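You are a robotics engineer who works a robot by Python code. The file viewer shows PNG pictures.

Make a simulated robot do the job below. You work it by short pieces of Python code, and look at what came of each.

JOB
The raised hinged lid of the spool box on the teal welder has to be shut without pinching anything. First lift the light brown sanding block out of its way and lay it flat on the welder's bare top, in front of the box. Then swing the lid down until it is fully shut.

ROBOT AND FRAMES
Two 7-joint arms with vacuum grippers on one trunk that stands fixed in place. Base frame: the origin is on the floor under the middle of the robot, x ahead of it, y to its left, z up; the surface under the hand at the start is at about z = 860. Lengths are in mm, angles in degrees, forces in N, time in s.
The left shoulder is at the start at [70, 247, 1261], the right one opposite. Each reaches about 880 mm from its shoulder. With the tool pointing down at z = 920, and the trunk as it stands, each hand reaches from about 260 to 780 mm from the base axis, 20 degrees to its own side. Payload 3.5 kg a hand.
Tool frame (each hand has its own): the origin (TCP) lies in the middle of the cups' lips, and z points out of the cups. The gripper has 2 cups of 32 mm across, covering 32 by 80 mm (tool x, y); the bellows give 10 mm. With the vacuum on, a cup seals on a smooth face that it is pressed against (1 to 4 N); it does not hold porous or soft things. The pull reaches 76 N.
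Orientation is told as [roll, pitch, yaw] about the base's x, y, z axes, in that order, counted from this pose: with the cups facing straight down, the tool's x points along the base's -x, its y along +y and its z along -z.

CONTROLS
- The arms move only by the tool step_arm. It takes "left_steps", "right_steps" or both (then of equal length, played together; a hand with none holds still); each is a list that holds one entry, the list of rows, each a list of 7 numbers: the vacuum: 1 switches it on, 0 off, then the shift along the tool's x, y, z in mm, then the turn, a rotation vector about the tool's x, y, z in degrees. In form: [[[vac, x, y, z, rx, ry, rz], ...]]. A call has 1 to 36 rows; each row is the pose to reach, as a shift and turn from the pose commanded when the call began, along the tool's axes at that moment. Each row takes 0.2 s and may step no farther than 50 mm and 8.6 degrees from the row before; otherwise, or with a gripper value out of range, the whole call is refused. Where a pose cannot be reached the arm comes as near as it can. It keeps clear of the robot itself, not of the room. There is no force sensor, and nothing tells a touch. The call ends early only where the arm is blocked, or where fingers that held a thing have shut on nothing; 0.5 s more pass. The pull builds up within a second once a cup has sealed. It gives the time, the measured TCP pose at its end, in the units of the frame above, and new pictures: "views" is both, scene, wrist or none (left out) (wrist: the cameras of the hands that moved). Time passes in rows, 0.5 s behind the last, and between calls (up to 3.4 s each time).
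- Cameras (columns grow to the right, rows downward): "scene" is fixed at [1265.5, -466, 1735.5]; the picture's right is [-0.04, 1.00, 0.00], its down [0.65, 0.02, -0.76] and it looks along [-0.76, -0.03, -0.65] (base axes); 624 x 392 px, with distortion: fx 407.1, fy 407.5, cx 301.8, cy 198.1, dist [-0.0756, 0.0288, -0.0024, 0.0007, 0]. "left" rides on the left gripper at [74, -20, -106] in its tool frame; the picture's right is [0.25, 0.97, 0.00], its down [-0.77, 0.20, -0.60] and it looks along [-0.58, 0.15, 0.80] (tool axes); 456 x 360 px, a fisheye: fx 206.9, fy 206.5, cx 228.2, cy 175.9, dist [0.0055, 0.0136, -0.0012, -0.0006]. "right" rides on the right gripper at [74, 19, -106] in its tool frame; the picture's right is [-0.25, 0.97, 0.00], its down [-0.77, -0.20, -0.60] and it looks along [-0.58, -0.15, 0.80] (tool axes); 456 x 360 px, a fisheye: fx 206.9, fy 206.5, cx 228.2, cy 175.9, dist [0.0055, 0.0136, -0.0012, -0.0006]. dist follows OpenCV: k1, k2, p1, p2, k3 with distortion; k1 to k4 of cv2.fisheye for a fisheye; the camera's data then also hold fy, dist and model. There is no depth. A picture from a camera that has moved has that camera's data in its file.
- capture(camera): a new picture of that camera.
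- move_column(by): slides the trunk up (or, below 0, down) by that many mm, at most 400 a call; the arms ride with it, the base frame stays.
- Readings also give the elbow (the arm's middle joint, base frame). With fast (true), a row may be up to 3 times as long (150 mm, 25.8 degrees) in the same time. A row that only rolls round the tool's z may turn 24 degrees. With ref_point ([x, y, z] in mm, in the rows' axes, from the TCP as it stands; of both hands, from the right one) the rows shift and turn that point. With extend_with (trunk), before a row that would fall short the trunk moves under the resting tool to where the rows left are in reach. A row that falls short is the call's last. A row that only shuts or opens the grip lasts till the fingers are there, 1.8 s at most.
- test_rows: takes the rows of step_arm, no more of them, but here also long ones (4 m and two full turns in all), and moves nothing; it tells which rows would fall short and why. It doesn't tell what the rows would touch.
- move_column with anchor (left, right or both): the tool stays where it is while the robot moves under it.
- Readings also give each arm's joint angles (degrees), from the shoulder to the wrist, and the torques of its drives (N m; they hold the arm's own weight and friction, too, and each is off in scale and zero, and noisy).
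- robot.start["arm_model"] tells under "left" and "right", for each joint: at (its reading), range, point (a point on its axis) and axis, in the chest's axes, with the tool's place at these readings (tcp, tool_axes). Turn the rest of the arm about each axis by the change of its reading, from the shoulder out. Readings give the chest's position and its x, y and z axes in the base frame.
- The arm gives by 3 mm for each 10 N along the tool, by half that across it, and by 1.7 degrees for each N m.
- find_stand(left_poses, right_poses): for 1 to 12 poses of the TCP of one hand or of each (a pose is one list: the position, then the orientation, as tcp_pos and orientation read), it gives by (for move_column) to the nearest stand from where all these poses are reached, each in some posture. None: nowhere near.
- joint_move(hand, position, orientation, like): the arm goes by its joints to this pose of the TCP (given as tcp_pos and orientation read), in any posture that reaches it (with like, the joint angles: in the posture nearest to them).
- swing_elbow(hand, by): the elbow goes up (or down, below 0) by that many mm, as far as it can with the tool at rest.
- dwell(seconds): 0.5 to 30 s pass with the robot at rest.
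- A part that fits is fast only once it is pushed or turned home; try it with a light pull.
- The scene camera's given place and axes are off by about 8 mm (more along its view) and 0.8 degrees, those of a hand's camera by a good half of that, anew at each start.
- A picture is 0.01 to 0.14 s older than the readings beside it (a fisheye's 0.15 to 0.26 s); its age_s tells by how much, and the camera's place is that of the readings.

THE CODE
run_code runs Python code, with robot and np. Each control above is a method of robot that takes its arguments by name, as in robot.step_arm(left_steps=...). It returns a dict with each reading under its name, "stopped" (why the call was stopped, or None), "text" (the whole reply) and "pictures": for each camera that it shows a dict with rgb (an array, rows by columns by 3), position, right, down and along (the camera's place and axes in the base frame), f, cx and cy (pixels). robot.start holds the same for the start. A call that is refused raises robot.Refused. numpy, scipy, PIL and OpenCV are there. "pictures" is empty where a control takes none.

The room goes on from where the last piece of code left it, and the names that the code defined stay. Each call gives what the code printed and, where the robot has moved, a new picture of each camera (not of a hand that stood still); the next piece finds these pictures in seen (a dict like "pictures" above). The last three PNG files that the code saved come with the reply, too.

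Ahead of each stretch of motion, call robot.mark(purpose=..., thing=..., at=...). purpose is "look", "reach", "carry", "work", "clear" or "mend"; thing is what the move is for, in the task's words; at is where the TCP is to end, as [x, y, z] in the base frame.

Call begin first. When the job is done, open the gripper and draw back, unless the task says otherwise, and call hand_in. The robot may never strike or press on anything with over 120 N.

Request:
begin()

```text
The code runs in /workdir/runs/start0.
clock: 0.0
left_tcp_pos: [381.8, -71.5, 1374.5]
left_orientation: [-0.1, -0.1, 0.1]
left_joint angles: [160.0, -8.9, 66.5, 80.2, 66.8, -73.8, 0.0]
left_joint torques: [8.86, 11.45, 3.78, -9.06, -0.05, 0.05, -0.15]
left_elbow: [202.9, 160.9, 1582.2]
right_tcp_pos: [345.1, -525.4, 1359.5]
right_orientation: [-0.1, -0.1, -0.1]
right_joint angles: [159.0, -2.1, -74.6, 96.2, -65.3, -67.1, -10.0]
right_joint torques: [10.21, -6.44, -3.15, -6.51, 0.02, 0.01, 0.04]
right_elbow: [205.0, -261.7, 1592.3]
trunk travel left (down, up): [-757.0, 83.0]
chest position: [0.6, 0.3, 1259.4]
chest axes: [[1.0, -0.0004, -0.0001], [0.0004, 1.0, 0.0002], [0.0001, -0.0002, 1.0]]
at 0 s; pictures: scene, right, left
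```

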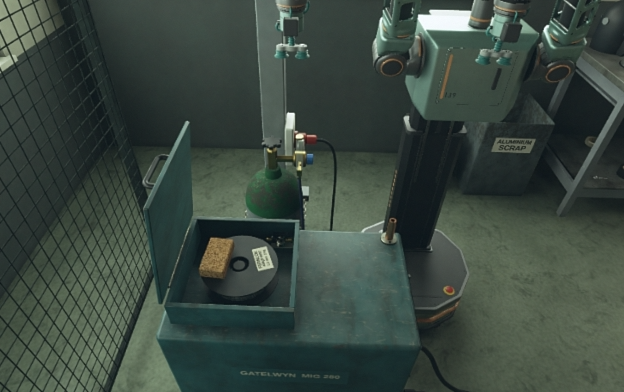

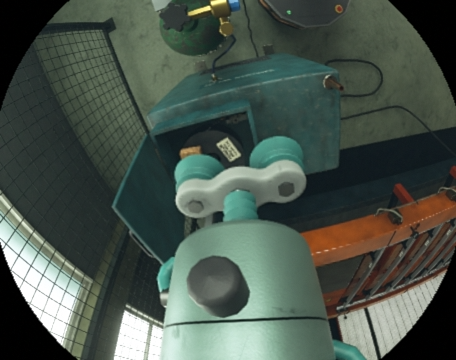

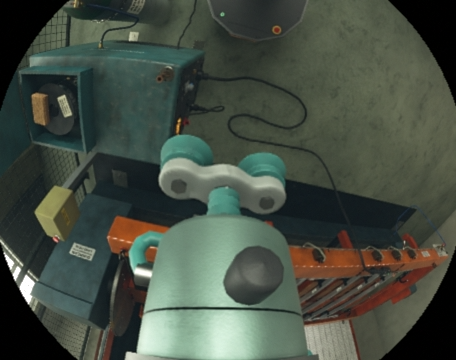

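```python
import cv2, json
from PIL import Image
S=robot.start
print(S.keys())
for k,p in S['pictures'].items():
    print(k,{a:(b if a!='rgb' else b.shape) for a,b in p.items()})
print(S['arm_model'])
def save(rgb,name,box=None,s=3):
    im=Image.fromarray(rgb.astype(np.uint8))
    if box: im=im.crop(box)
    im=im.resize((im.width*s,im.height*s),Image.BICUBIC); im.save(name)
P0=S['pictures']
save(P0['scene']['rgb'],'a.png',(110,100,450,392),4)
save(P0['right']['rgb'],'b.png',(90,20,370,290),4)
save(P0['left']['rgb'],'c.png',(0,20,230,250),5)
```

```text
dict_keys(['stopped', 'text', 'clock', 'left_tcp_pos', 'left_orientation', 'left_joint angles', 'left_joint torques', 'left_elbow', 'right_tcp_pos', 'right_orientation', 'right_joint angles', 'right_joint torques', 'right_elbow', 'trunk travel left (down, up)', 'chest position', 'chest axes', 'pictures', 'arm_model'])
scene {'position': array([1265.5, -466. , 1735.5]), 'right': array([-0.036 ,  0.9994,  0.    ]), 'down': array([ 0.6503,  0.0234, -0.7593]), 'along': array([-0.7589, -0.0273, -0.6507]), 'f': 407.1, 'cx': 301.8, 'cy': 198.1, 'fy': 407.5, 'dist': array([-0.0756,  0.0288, -0.0024,  0.0007,  0.    ]), 'model': 'radial', 'age_s': 0.024, 'rgb': (392, 624, 3)}
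right {'position': array([ 269.6, -505.1, 1464.5]), 'right': array([0.2536, 0.9673, 0.001 ]), 'down': array([ 0.7707, -0.2028,  0.604 ]), 'along': array([ 0.5845, -0.1524, -0.797 ]), 'f': 206.9, 'cx': 228.2, 'cy': 175.9, 'fy': 206.5, 'dist': array([ 0.0055,  0.0136, -0.0012, -0.0006]), 'model': 'fisheye', 'age_s': 0.155, 'rgb': (360, 456, 3)}
left {'position': array([ 307.2,  -93.1, 1480.4]), 'right': array([-0.2534,  0.9673, -0.0016]), 'down': array([0.7697, 0.2026, 0.6054]), 'along': array([ 0.5859,  0.1521, -0.796 ]), 'f': 206.9, 'cx': 228.2, 'cy': 175.9, 'fy': 206.5, 'dist': array([ 0.0055,  0.0136, -0.0012, -0.0006]), 'model': 'fisheye', 'age_s': 0.19, 'rgb': (360, 456, 3)}
{'left': {'at': [159.95, -8.9, 66.54, 80.24, 66.84, -73.81, -0.03], 'range': [[-66.0, 170.0], [-23.0, 147.0], [-147.0, 147.0], [2.0, 144.0], [-84.0, 84.0], [-115.0, 115.0], [-172.0, 172.0]], 'point': [[69.9, 174.5, 0.0], [69.9, 247.0, 0.0], [106.2, 230.4, 99.5], [200.9, 163.6, 323.2], [306.4, -71.8, 325.4], [381.0, -71.8, 303.7], [381.0, -71.8, 248.7]], 'axis': [[0.0, -1.0, 0.0002], [-0.9394, 0.0001, 0.3427], [-0.3386, 0.1544, -0.9282], [0.8829, 0.3932, -0.2566], [0.2786, 0.0014, 0.9604], [0.0004, -1.0, 0.0013], [-0.0003, 0.0013, 1.0]], 'slides': [False, False, False, False, False, False, False], 'tcp': [381.1, -72.0, 113.7], 'tool_axes': [[-1.0, 0.0002, -0.0003], [0.0002, 1.0, -0.0013], [0.0003, -0.0013, -1.0]]}, 'right': {'at': [159.04, -2.08, -74.62, 96.2, -65.31, -67.1, -10.03], 'range': [[-66.0, 170.0], [-23.0, 147.0], [-147.0, 147.0], [2.0, 144.0], [-84.0, 84.0], [-115.0, 115.0], [-172.0, 172.0]], 'point': [[69.9, -173.9, 0.1], [69.9, -246.4, 0.1], [108.2, -242.5, 100.1], [205.6, -263.4, 331.6], [273.9, -511.8, 318.7], [344.4, -524.3, 288.4], [344.3, -524.3, 233.4]], 'axis': [[0.0, -1.0, 0.0002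], [0.9339, -0.0001, -0.3576], [0.3574, 0.0365, 0.9333], [0.897, 0.265, -0.3538], [-0.3834, 0.0677, -0.9211], [-0.1746, -0.9846, 0.0003], [-0.0003, -0.0003, -1.0]], 'slides': [False, False, False, False, False, False, False], 'tcp': [344.3, -524.3, 98.4], 'tool_axes': [[-1.0, 0.0005, 0.0003], [0.0005, 1.0, -0.0003], [-0.0003, -0.0003, -1.0]]}}
at 0 s; pictures: a.png, b.png, c.png
```

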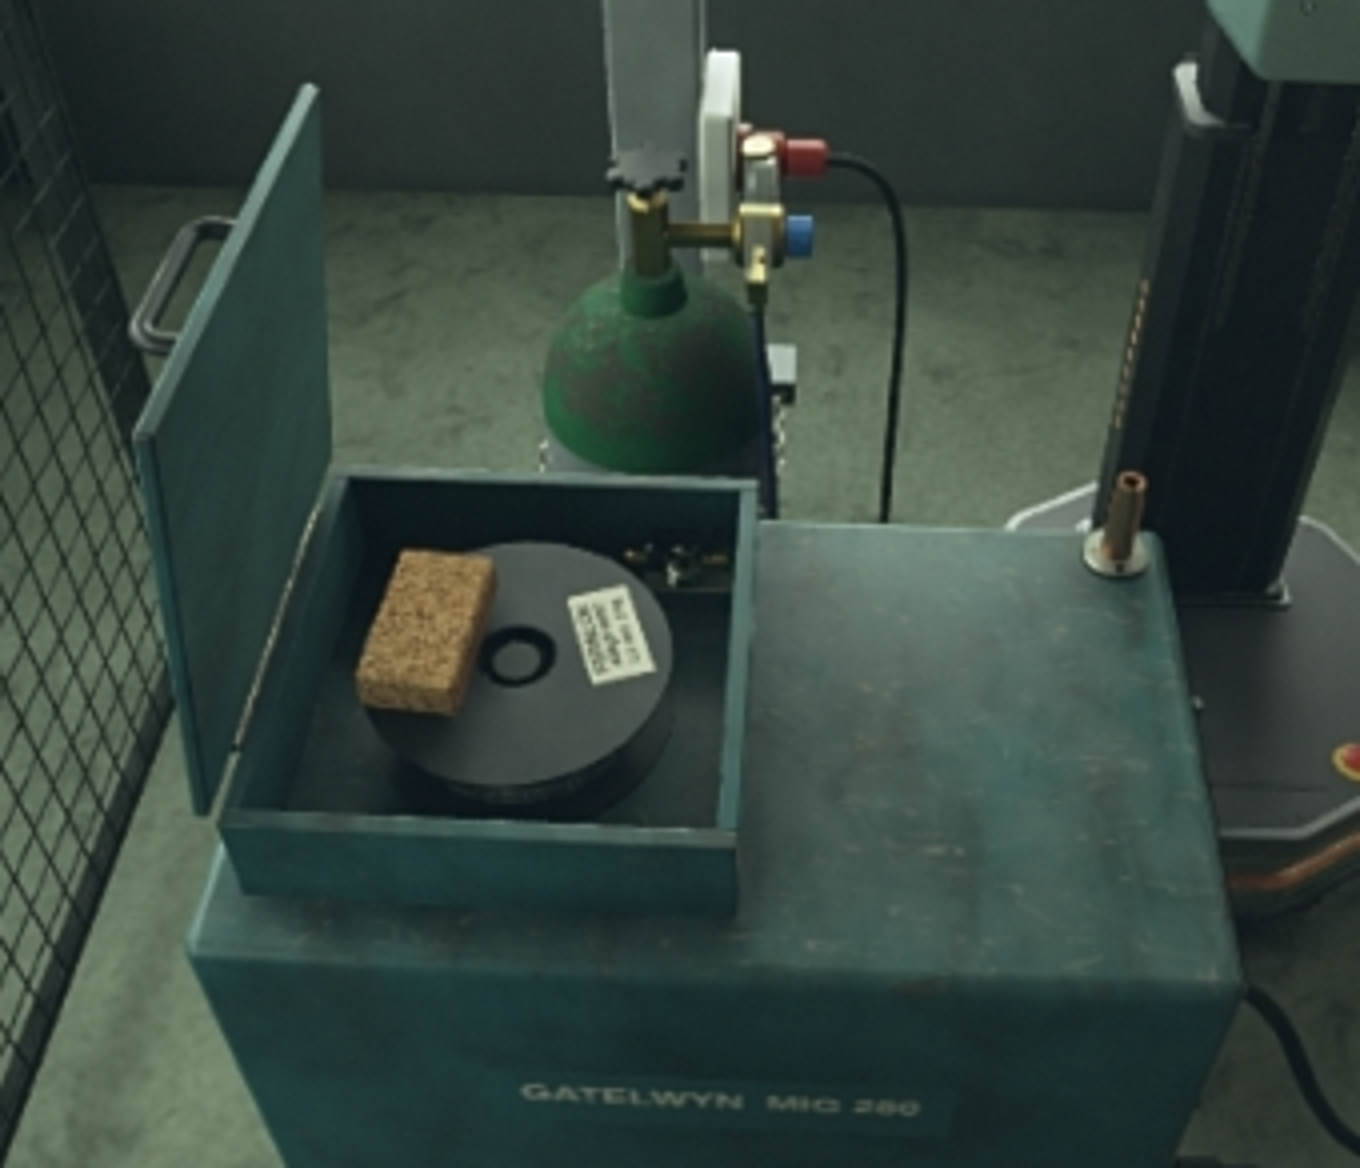

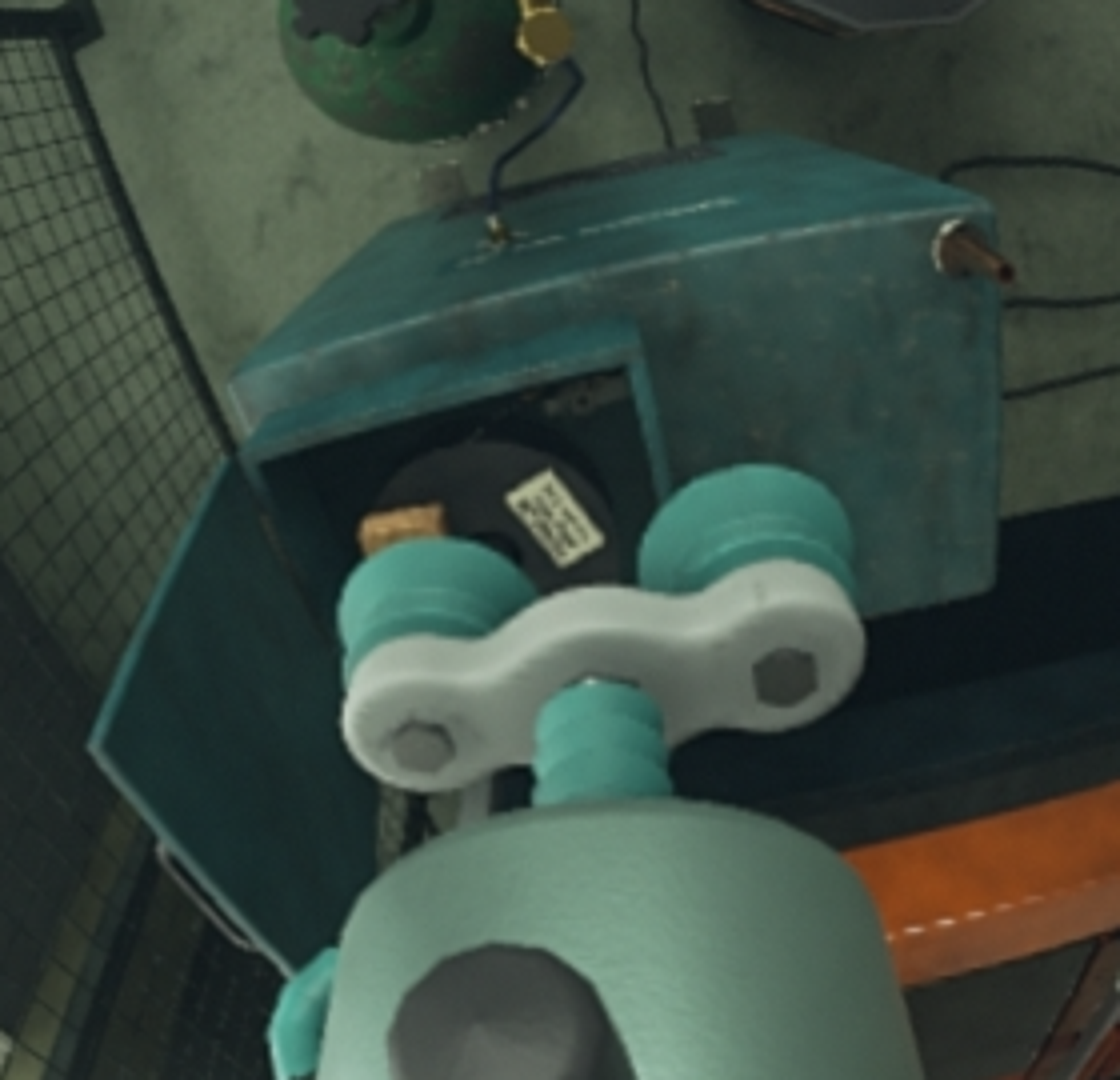

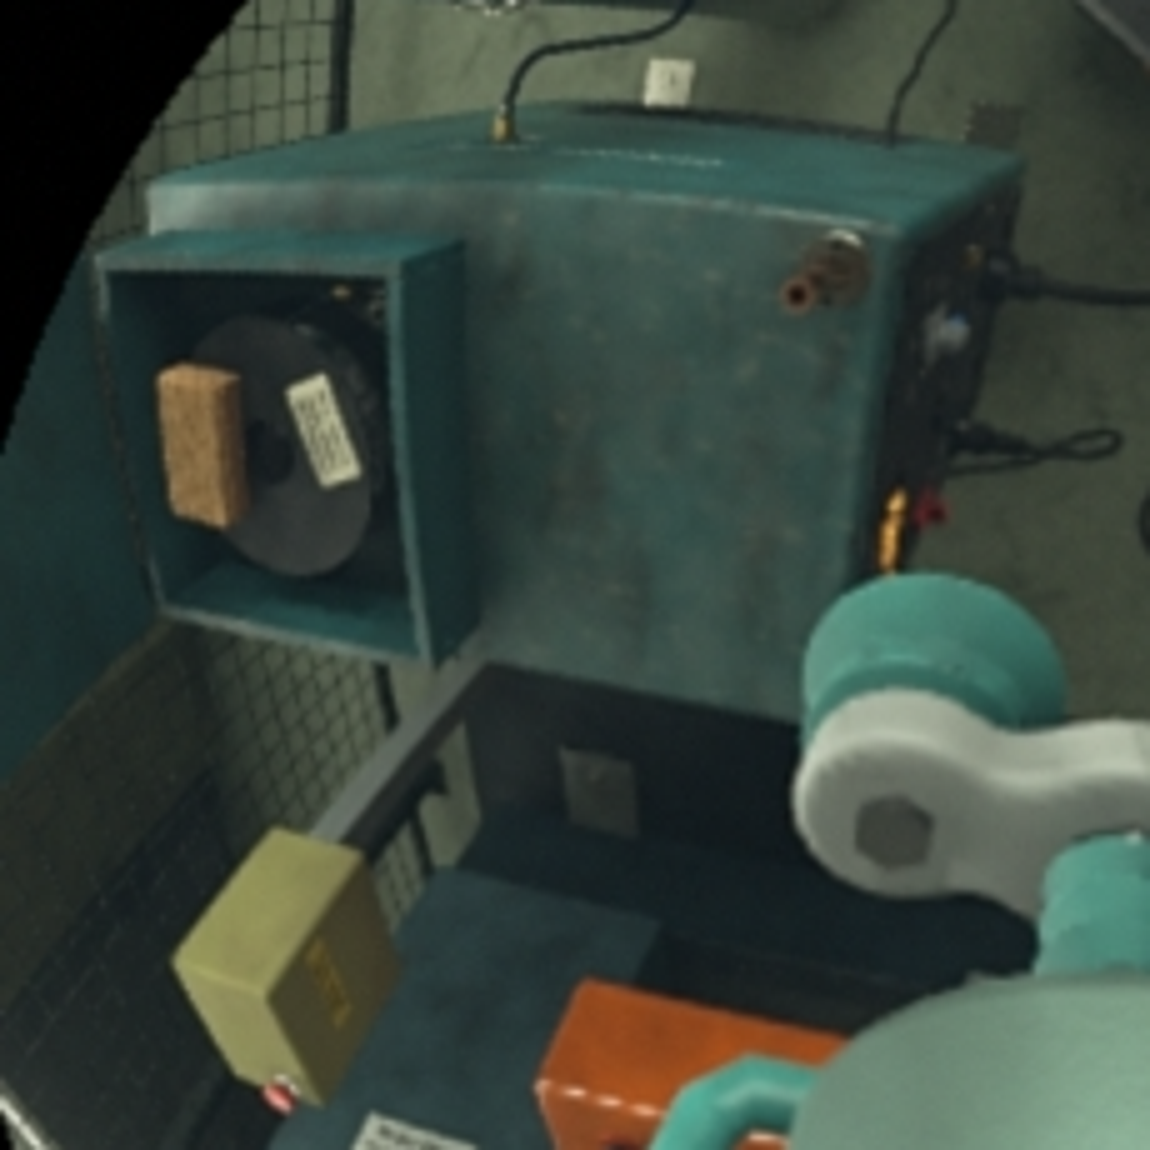

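```python
from scipy.spatial.transform import Rotation as Rot
np.set_printoptions(precision=1,suppress=True)
def KD(p):
    return np.array([[p['f'],0,p['cx']],[0,p['fy'],p['cy']],[0,0,1.]]),np.array(p['dist'],float)
def Rc(p): return np.array([p['right'],p['down'],p['along']]).T
def ray(p,uv):
    K,D=KD(p); a=np.array(uv,float).reshape(1,1,2)
    n=(cv2.fisheye.undistortPoints(a,K,D) if p['model']=='fisheye' else cv2.undistortPoints(a,K,D)).ravel()
    d=Rc(p)@np.array([n[0],n[1],1]); return np.array(p['position'],float),d/np.linalg.norm(d)
def proj(p,X):
    K,D=KD(p); X=np.atleast_2d(np.array(X,float)); c=(X-p['position'])@Rc(p)
    if p['model']=='fisheye':
        r=np.hypot(c[:,0],c[:,1]); th=np.arctan2(r,c[:,2]); td=th*(1+D[0]*th**2+D[1]*th**4+D[2]*th**6+D[3]*th**8)
        return np.c_[K[0,0]*td*c[:,0]/r+K[0,2],K[1,1]*td*c[:,1]/r+K[1,2]]
    return cv2.projectPoints(c,np.zeros(3),np.zeros(3),K,D)[0].reshape(-1,2)
def tri(obs):
    A=np.zeros((3,3));b=np.zeros(3);rs=[]
    for p,uv in obs:
        o,d=ray(p,uv);M=np.eye(3)-np.outer(d,d);A+=M;b+=M@o;rs.append((M,o))
    X=np.linalg.solve(A,b); return X,[round(float(np.linalg.norm(M@(X-o))),1) for M,o in rs]
def onz(p,uv,z):
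    o,d=ray(p,uv); return o+d*(z-o[2])/d[2]
def up(uv,b,s): return (b[0]+(uv[0]+.5)/s-.5,b[1]+(uv[1]+.5)/s-.5)
sc=lambda u,v:(P0['scene'],up((u,v),(110,100),4))
ri=lambda u,v:(P0['right'],up((u,v),(90,20),4))
le=lambda u,v:(P0['left'],up((u,v),(0,20),5))
pts={'rimA':[sc(335,470),ri(240,452),le(98,258)],
'rimB':[sc(756,481),ri(640,350),le(398,265)],
'rimC':[sc(738,840),le(432,665)],
'rimD':[sc(217,822),le(160,612)],
'baseC':[sc(736,915),le(480,622)],
'baseB':[ri(635,318),le(465,240)],
'nozzletop':[sc(1132,482),ri(1008,271),le(798,294)],
'weldB':[sc(1160,535),ri(995,205),le(900,228)],
'weldC':[sc(1243,987),ri(995,588)],
'weldA':[ri(228,385),le(150,188)],
'lidtopnear':[sc(312,88),ri(92,745)],
'lab1':[sc(568,598),ri(505,497),le(287,388)],
'lab2':[sc(626,586),ri(551,468),le(326,375)],
'lab3':[sc(656,671),ri(605,541),le(361,476)],
'lab4':[sc(594,684),ri(561,567),le(323,487)],
'blk1':[sc(403,550),ri(360,520),le(158,371)],
'blk2':[sc(493,556),ri(440,510),le(220,372)],
'blk3':[sc(452,685),le(226,526)],
'blk4':[sc(358,678),le(170,512)],
}
for k,o in pts.items(): print(k,*tri(o))
save(P0['scene']['rgb'],'a.png',(130,110,250,320),6)
save(P0['scene']['rgb'],'b.png',(180,220,290,310),10)
save(P0['scene']['rgb'],'c.png',None,2)
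```

```text
rimA [ 445.  -793.5  945.9] [10.0, 9.8, 2.6]
rimB [ 445.2 -498.8  951.8] [5.6, 5.1, 0.6]
rimC [ 731.3 -502.9  941.9] [0.2, 0.2]
rimD [ 737.2 -801.1  944.2] [3.4, 3.4]
baseC [ 736.6 -504.2  870.5] [0.6, 0.6]
baseB [ 441.6 -490.7  890.2] [0.1, 0.1]
nozzletop [ 435.5 -240.5  954.1] [3.1, 4.4, 2.4]
weldB [ 406.8 -206.7  874.5] [3.5, 4.1, 4.9]
weldC [ 771.5 -202.5  867.2] [5.0, 5.0]
weldA [ 408.6 -801.4  882.8] [1.9, 1.9]
lidtopnear [ 441.3 -758.6 1250.3] [7.1, 7.1]
lab1 [ 539.8 -619.1  929.1] [6.7, 6.5, 0.4]
lab2 [ 526.8 -581.1  928.6] [7.3, 7.2, 1.3]
lab3 [ 597.3 -556.4  927.8] [5.6, 6.4, 1.3]
lab4 [ 610.6 -594.4  928.3] [5.8, 6.0, 0.4]
blk1 [ 523.2 -727.3  950.9] [9.8, 11.6, 3.8]
blk2 [ 525.8 -665.7  950.2] [10.5, 9.3, 1.8]
blk3 [ 638.8 -680.1  955.1] [3.1, 3.1]
blk4 [ 635.1 -740.5  955.5] [1.5, 1.5]
at 0 s; pictures: a.png, b.png, c.png
```

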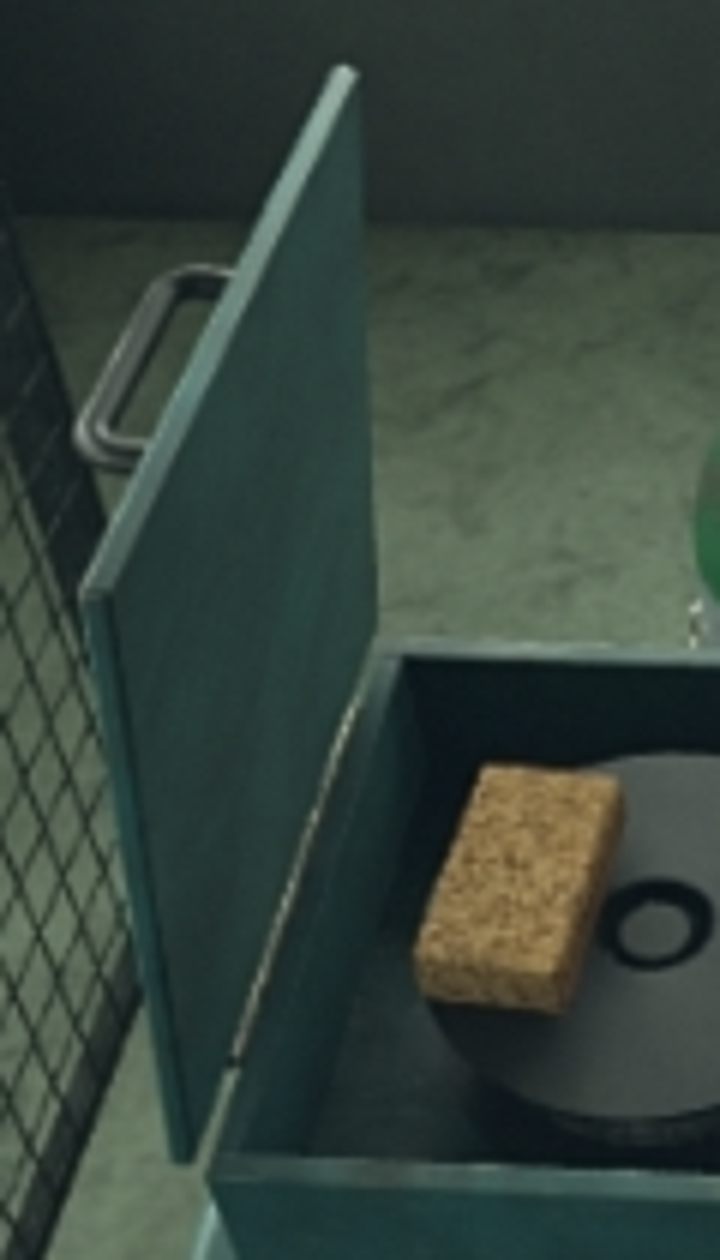

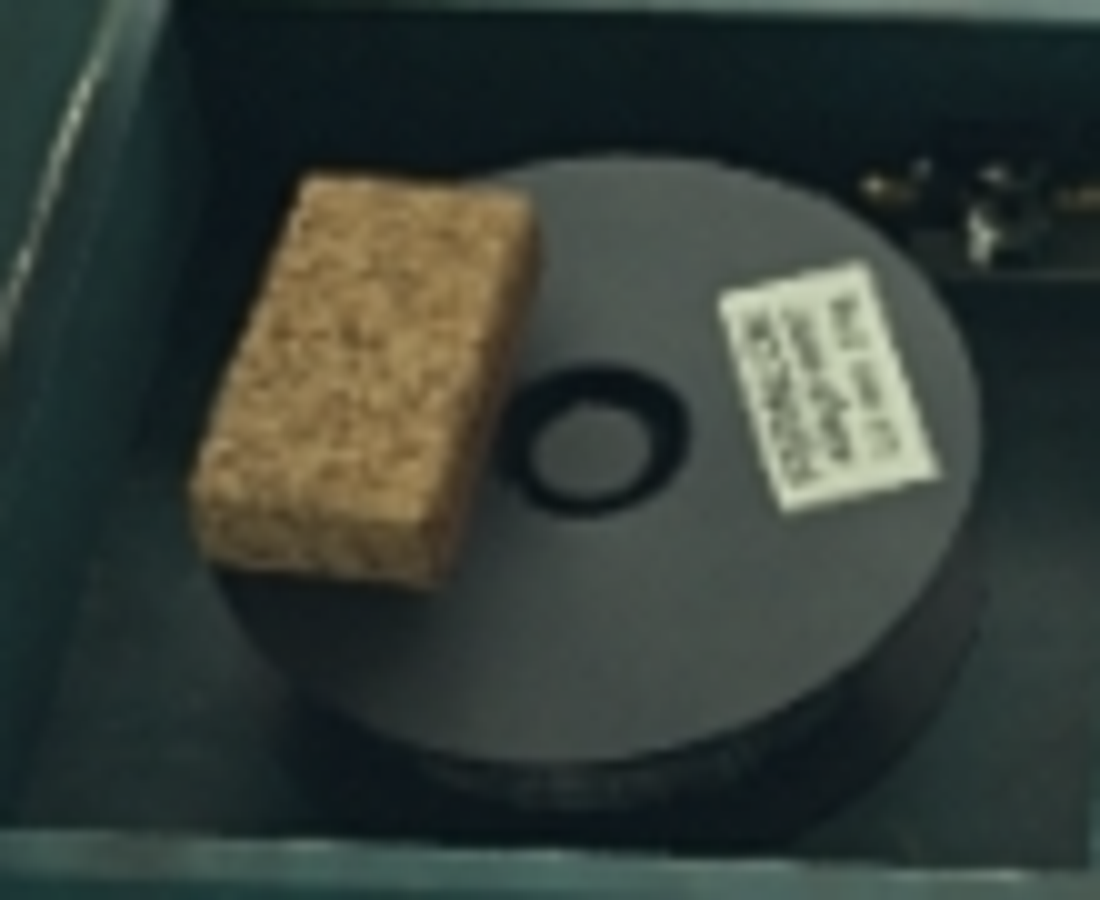

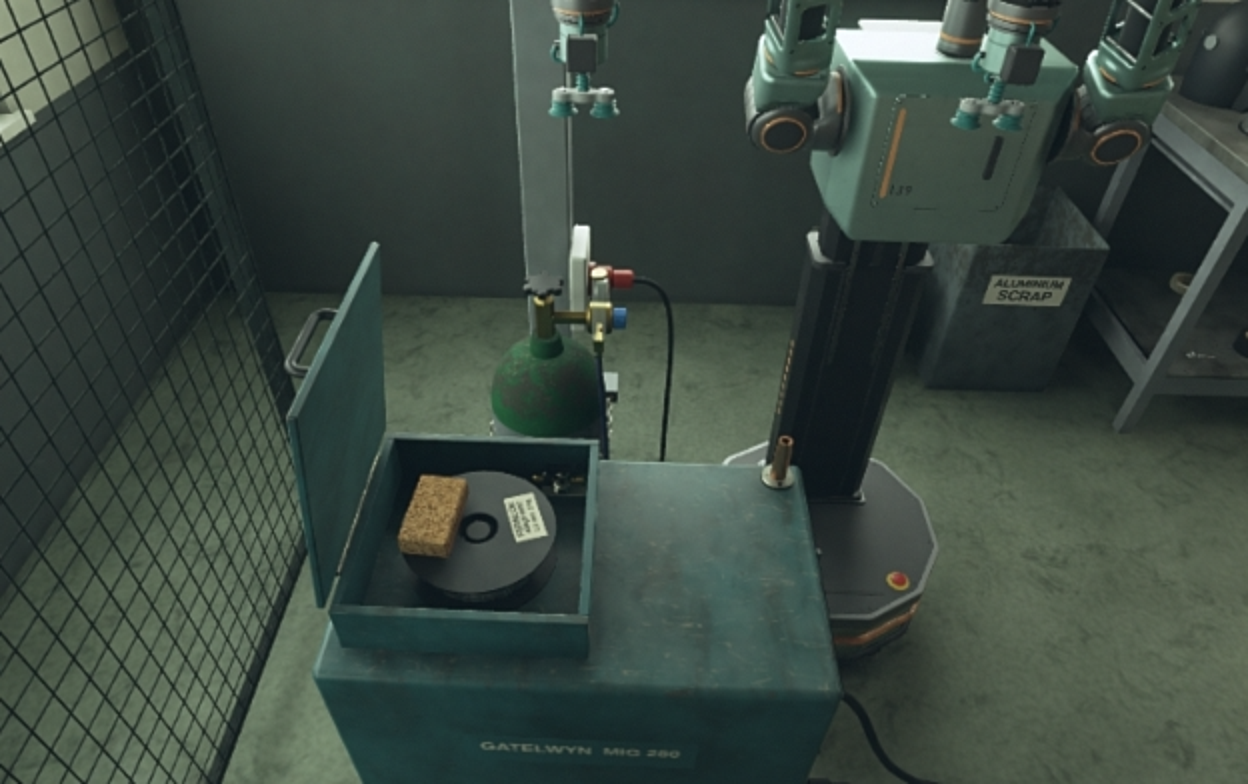

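```python
def zoom(p,box,s,marks=None,gamma=1.0,lines=None):
    rgb=p['rgb'].astype(np.float32)/255
    rgb=(rgb**gamma*255).astype(np.uint8)
    im=np.array(Image.fromarray(rgb).crop(box).resize(((box[2]-box[0])*s,(box[3]-box[1])*s),Image.BICUBIC))
    tp=lambda uv:(int(round((uv[0]-box[0]+.5)*s-.5)),int(round((uv[1]-box[1]+.5)*s-.5)))
    if marks is not None:
        for uv in proj(p,marks): cv2.circle(im,tp(uv),2,(255,0,0),-1)
    if lines is not None:
        for a,b in lines:
            q=proj(p,np.linspace(a,b,20))
            for i in range(19): cv2.line(im,tp(q[i]),tp(q[i+1]),(255,255,0),1)
    return im
R0=np.diag([-1.,1,-1])
def Rtool(o): return Rot.from_euler('xyz',o,degrees=True).as_matrix()@R0
def ori(R): return Rot.from_matrix(R@R0.T).as_euler('xyz',degrees=True)
def cups(pos,o):
    R=Rtool(o);t=np.linspace(0,2*np.pi,24,endpoint=False)
    return np.vstack([np.c_[16*np.cos(t),16*np.sin(t)+s*24,0*t] for s in(-1,1)])@R.T+pos
a=zoom(P0['scene'],(265,20,320,70),12,cups(S['right_tcp_pos'],S['right_orientation']))
b=zoom(P0['scene'],(465,25,520,75),12,cups(S['left_tcp_pos'],S['left_orientation']))
Image.fromarray(np.hstack([a,b])).save('a.png')
a=zoom(P0['right'],(160,120,320,230),6,cups(S['right_tcp_pos'],S['right_orientation']))
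b=zoom(P0['left'],(140,120,300,230),6,cups(S['left_tcp_pos'],S['left_orientation']))
Image.fromarray(np.vstack([a,b])).save('b.png')
Image.fromarray(zoom(P0['right'],(0,0,456,360),3,gamma=.7)).save('c.png')
```

```text
at 0 s; pictures: a.png, b.png, c.png
```

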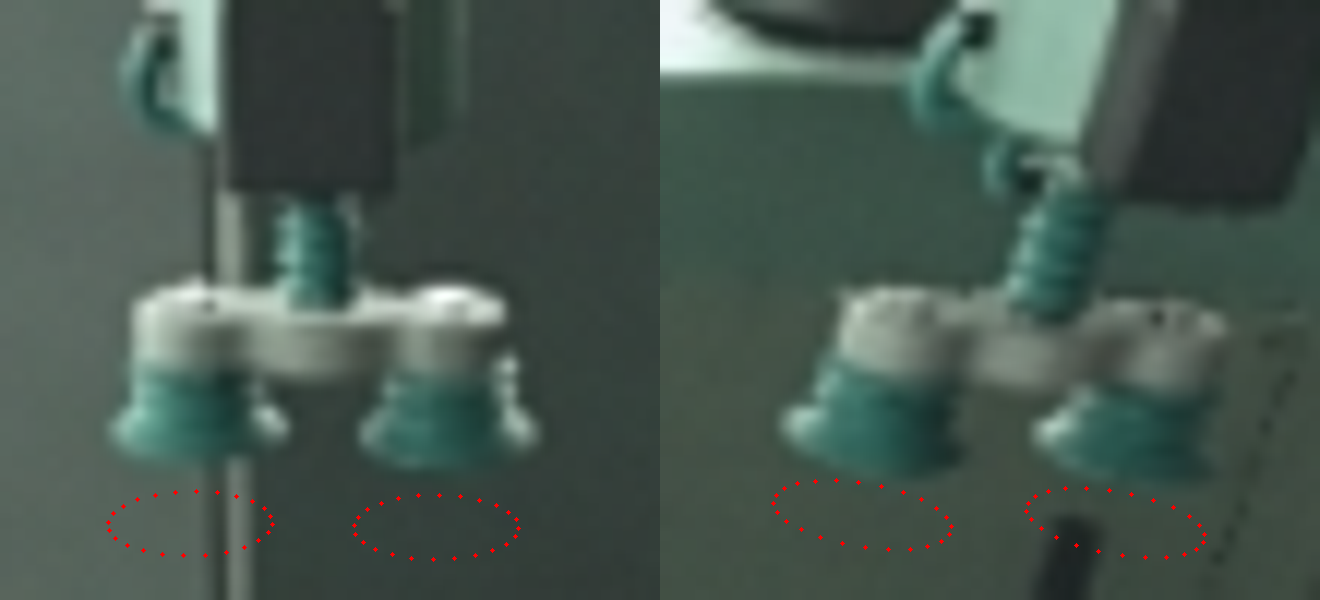

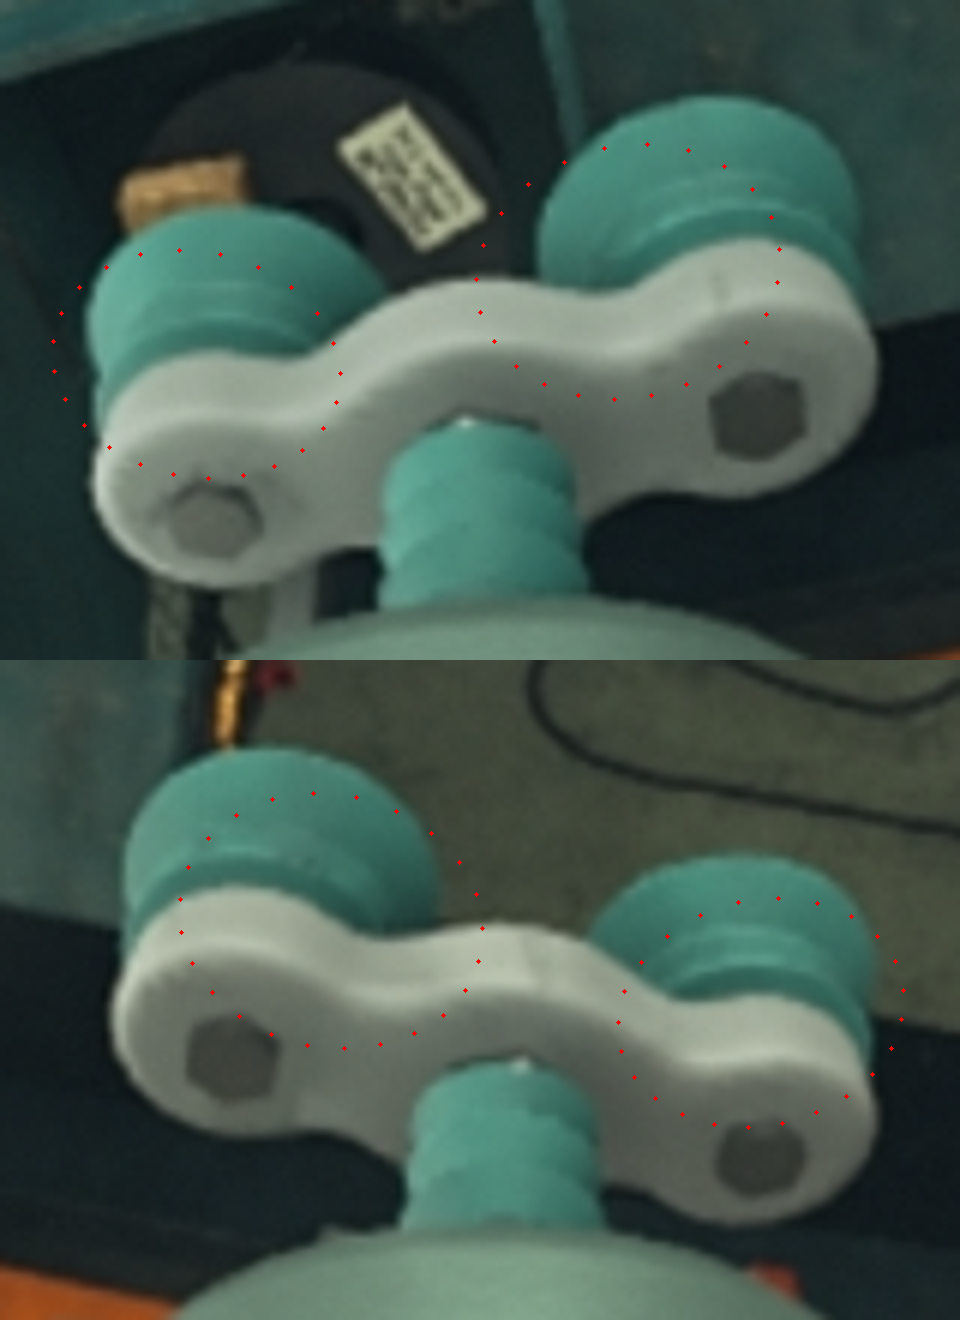

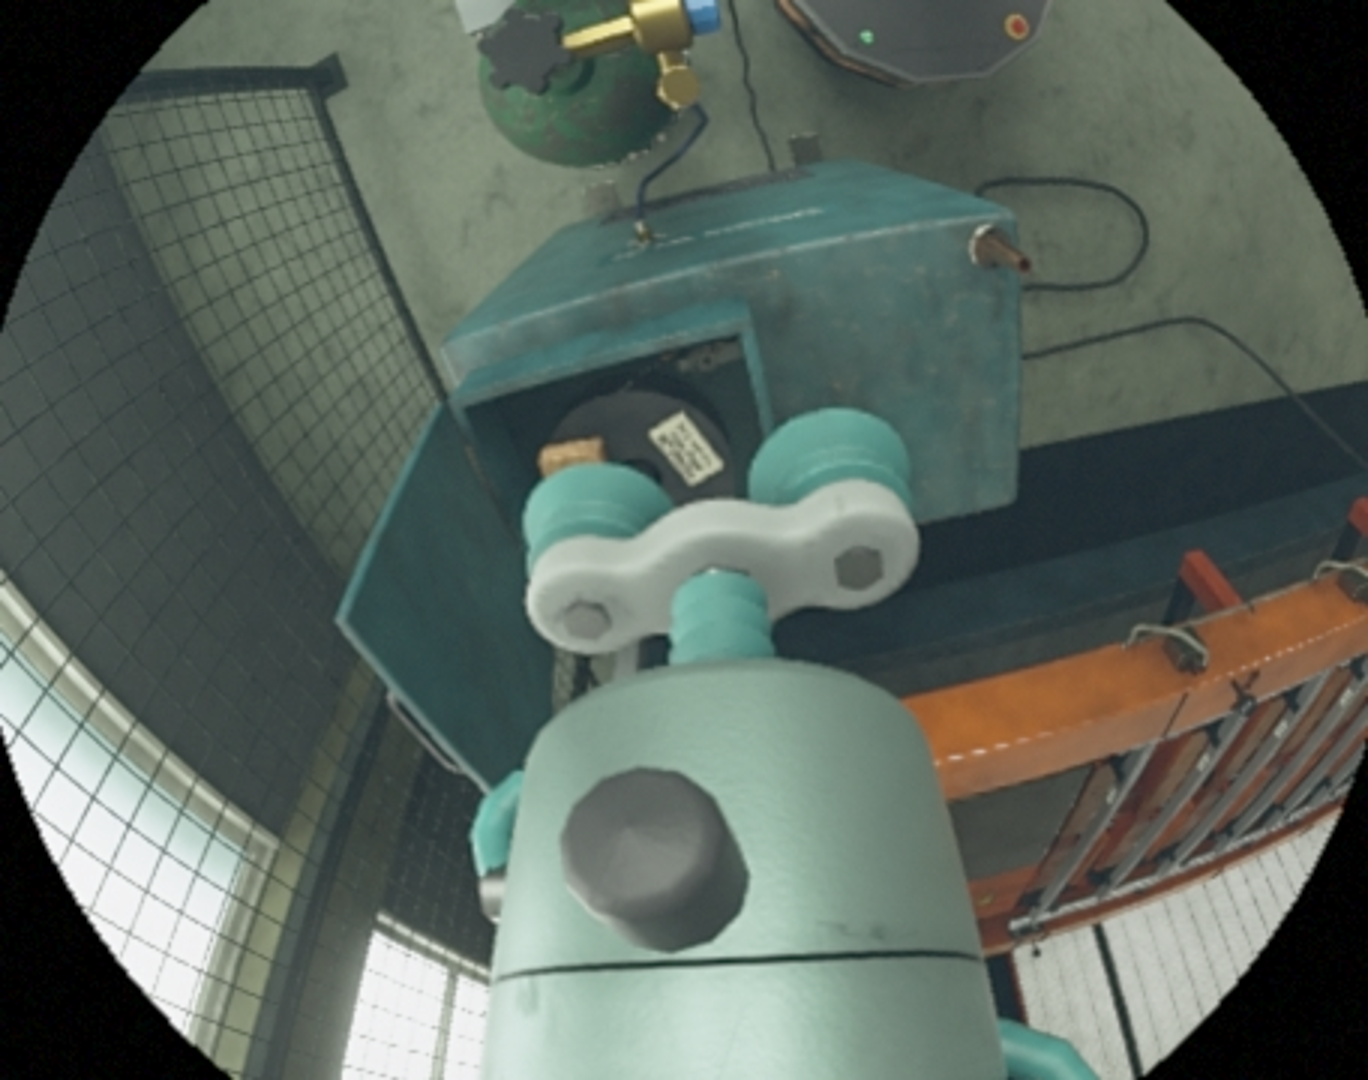

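```python
from scipy.optimize import least_squares
for k in P0: P0[k]['cam']=k
def corr(p,c):
    q=dict(p); R=Rc(p); u,_,vt=np.linalg.svd(R); R=u@vt
    q['position']=np.array(p['position'])+R@c[:3]
    R2=R@Rot.from_rotvec(np.radians(c[3:])).as_matrix()
    q['right'],q['down'],q['along']=R2.T; return q
cupobs=[]
for s,L in((-1,[(88,320),(100,270),(150,225),(230,207),(300,220),(360,262)]),(1,[(538,250),(560,180),(620,122),(725,95),(800,118),(848,175),(860,220)])):
    for uv in L: cupobs.append(('right',s,up(uv,(160,120),6)))
for s,L in((-1,[(123,230),(140,160),(200,105),(275,87),(360,112),(420,168),(440,230)]),(1,[(600,265),(660,213),(745,193),(820,218),(865,270),(872,305)])):
    for uv in L: cupobs.append(('left',s,up(uv,(140,120),6)))
known=[]
for h,b,L in(('right',(265,20),[(200,433),(450,437)]),('left',(465,25),[(212,441),(465,449)])):
    for s,uv in zip((-1,1),L):
        known.append((P0['scene'],up(uv,b,12),np.array(S[h+'_tcp_pos'])+Rtool(S[h+'_orientation'])@[0,24*s,0]))
pts2={k:v for k,v in pts.items() if k not in('blk1','blk2','blk3','blk4','baseB','weldA','weldB','weldC')}
pts2['estop']=[(P0['scene'],up((898,579),(0,0),2)),(P0['right'],up((1017,26),(0,0),3)),(P0['left'],(276.3,30))]
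pts2['valve']=[sc(647,166),(P0['right'],up((523,48),(0,0),3))]
def solve(pts2,extra=None,verbose=True):
    names=list(pts2); cams=['scene','right','left']
    x0=np.r_[np.zeros(18),np.concatenate([tri(pts2[k])[0] for k in names])]
    def f(x):
        C={c:x[6*i:6*i+6] for i,c in enumerate(cams)}; X={k:x[18+3*i:21+3*i] for i,k in enumerate(names)}
        r=[C['scene']/[6,6,10,.6,.6,.6],C['right']/[4,4,5,.35,.35,.35],C['left']/[4,4,5,.35,.35,.35]]
        cache={}
        def cp(p):
            if id(p) not in cache: cache[id(p)]=corr(p,C[p['cam']])
            return cache[id(p)]
        for k in names:
            for p,uv in pts2[k]: r.append((proj(cp(p),X[k])[0]-uv)/.5)
        for p,uv,Xk in known: r.append((proj(cp(p),Xk)[0]-uv)/.5)
        for h,s,uv in cupobs:
            o,d=ray(cp(P0[h]),uv);R=Rtool(S[h+'_orientation']);o=R.T@(o-S[h+'_tcp_pos']);d=R.T@d
            q=o+d*(-.5-o[2])/d[2]; r.append([(np.hypot(q[0],q[1]-24*s)-16)/.6])
        z=[X[k][2] for k in('rimA','rimB','rimC','rimD')]; r.append((z-np.mean(z))/1.)
        z=[X[k][2] for k in('lab1','lab2','lab3','lab4')]; r.append((z-np.mean(z))/.5)
        if extra: r+=extra(X)
        return np.concatenate(r)
    s=least_squares(f,x0,loss='soft_l1',f_scale=2); x=s.x
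    C={c:x[6*i:6*i+6] for i,c in enumerate(cams)}; X={k:x[18+3*i:21+3*i] for i,k in enumerate(names)}
    if verbose:
        print('cost',s.cost,len(s.fun))
        for c in C: print(c,np.round(C[c],2).tolist())
        for k in names: print(k,X[k],[np.round(proj(corr(p,C[p['cam']]),X[k])[0]-uv,1).tolist() for p,uv in pts2[k]])
    return C,X
C,X=solve(pts2)
cc=lambda p:corr(p,C[p['cam']])
for k in('blk1','blk2','blk3','blk4','baseB','weldA','weldB','weldC'): print(k,*tri([(cc(p),uv) for p,uv in pts[k]]))
```

```text
cost 13.667546334373931 128
scene [-2.5, 4.63, -2.09, -0.73, 0.12, -0.31]
right [-5.33, 3.53, 6.97, -0.17, -0.27, -0.23]
left [4.24, 3.87, 3.06, -0.17, 0.12, 0.14]
rimA [ 454.1 -801.8  931.7] [[0.5, -0.1], [-0.3, 0.7], [-0.1, -0.3]]
rimB [ 455.  -503.9  932.9] [[-0.0, 0.5], [-0.1, -0.5], [0.1, 0.2]]
rimC [ 744.7 -501.9  931.9] [[-0.2, -0.3], [0.3, 0.4]]
rimD [ 749.2 -803.2  932.3] [[0.1, 0.1], [-0.2, -0.1]]
baseC [ 749.8 -503.2  858.3] [[-0.1, -0.0], [0.1, 0.1]]
nozzletop [ 445.  -239.9  935.6] [[-0.1, -0.2], [-0.2, 0.1], [0.3, 0.1]]
lidtopnear [ 450.5 -765.2 1240.7] [[-0.1, -0.1], [0.1, -0.1]]
lab1 [ 551.  -625.4  913.6] [[-0.0, 0.1], [0.0, -0.2], [-0.1, 0.1]]
lab2 [ 537.8 -586.8  913.5] [[0.4, -0.0], [-0.2, 0.3], [-0.2, -0.1]]
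lab3 [ 609.5 -561.3  913.5] [[-0.1, -0.1], [0.2, 0.2], [-0.0, -0.1]]
lab4 [ 622.8 -599.9  913.6] [[-0.2, 0.2], [0.2, -0.2], [-0.1, -0.1]]
estop [171.7 152.1 251.4] [[-0.1, 0.0], [0.1, -0.0], [0.0, -0.0]]
valve [ 190.2 -602.  1019.2] [[-0.1, -0.0], [0.1, -0.0]]
blk1 [ 533.7 -734.9  936.4] [2.2, 4.6, 3.1]
blk2 [ 536.6 -672.6  935.3] [3.5, 3.2, 2.4]
blk3 [ 650.4 -681.6  942.5] [0.5, 0.5]
blk4 [ 646.5 -742.4  942.8] [1.5, 1.5]
baseB [ 453.7 -500.9  863. ] [1.2, 1.2]
weldA [ 419.7 -826.4  853.2] [0.1, 0.1]
weldB [ 415.4 -204.9  853.2] [3.0, 0.7, 3.3]
weldC [ 785.  -203.9  854.5] [0.1, 0.1]
at 0 s; pictures: none, as the robot has not moved
```

```python
Sc=cc(P0['scene']);Ri=cc(P0['right']);Le=cc(P0['left'])
b10=lambda u,v:up((u,v),(180,220),10)
for z in(938,942,946):
    q=np.array([onz(Sc,b10(*uv),z) for uv in[(303,172),(535,187),(428,522),(188,500)]]);print(z,q.tolist().__repr__()[:0],q,q.mean(0))
print('bottom',[onz(Sc,b10(*uv),913.5) for uv in[(205,565),(440,590)]])
def onx(p,uv,x):
    o,d=ray(p,uv); return o+d*(x-o[0])/d[0]
a6=lambda u,v:up((u,v),(130,110),6)
print('lid far top',onx(Sc,a6(80,597),750),onx(Sc,a6(107,598),750))
print('lid far bottom',onx(Sc,a6(170,1163),750),onx(Sc,a6(193,1163),750))
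print('lid near top',onx(Sc,a6(335,66),450),onx(Sc,a6(358,70),450))
print('hinge',onz(Sc,a6(233,1060),934),onz(Sc,a6(358,700),934))
for x in(540,550):print('handle',onx(Sc,a6(175,280),x),onx(Sc,a6(232,282),x),onx(Sc,a6(85,445),1200-x),onx(Sc,a6(140,455),1200-x))
print('fence floor',[onz(Sc,up(uv,(0,0),2),0) for uv in[(300,555),(218,780)]],[onz(Ri,up(uv,(0,0),3),0) for uv in[(325,75),(440,390)]])
bx=np.array([[450,-803,932],[450,-503,932],[750,-503,932],[750,-803,932.]])
lines=[(bx[i],bx[(i+1)%4]) for i in range(4)]
Image.fromarray(zoom(Sc,(110,100,450,392),4,lines=lines,gamma=.7)).save('a.png')
Image.fromarray(zoom(Le,(0,20,230,250),5,lines=lines,gamma=.7)).save('b.png')
Image.fromarray(zoom(Sc,(240,0,624,130),4,gamma=.7)).save('c.png')
```

```text
938  [[ 533.6 -738.4  938. ]
 [ 536.  -675.2  938. ]
 [ 649.2 -683.4  938. ]
 [ 645.5 -744.4  938. ]] [ 591.1 -710.3  938. ]
942  [[ 537.3 -737.   942. ]
 [ 539.7 -674.2  942. ]
 [ 652.4 -682.4  942. ]
 [ 648.6 -743.   942. ]] [ 594.5 -709.1  942. ]
946  [[ 541.  -735.7  946. ]
 [ 543.4 -673.1  946. ]
 [ 655.5 -681.3  946. ]
 [ 651.7 -741.6  946. ]] [ 597.9 -707.9  946. ]
bottom [array([ 646.6, -743.9,  913.5]), array([ 651.3, -683.2,  913.5])]
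lid far top [ 750. -772. 1238.] [ 750.  -763.6 1238. ]
lid far bottom [ 750.  -815.5  939.7] [ 750.  -806.2  940.5]
lid near top [ 450.  -769.9 1242.7] [ 450.  -761.1 1241.1]
hinge [ 696.7 -806.8  934. ] [ 493.3 -805.2  934. ]
handle [ 540.  -815.1 1203.4] [ 540.  -793.3 1203.1] [ 660.  -804.7 1222.1] [ 660.  -786.7 1218.5]
handle [ 550.  -810.4 1210.6] [ 550.  -788.8 1210.3] [ 650.  -810.2 1213.7] [ 650.  -791.9 1210. ]
fence floor [array([  -25.6, -1319. ,     0. ]), array([  578.5, -1312. ,     0. ])] [array([ -156.2, -1280.6,     0. ]), array([  731.1, -1322.4,     0. ])]
at 0 s; pictures: a.png, b.png, c.png
```

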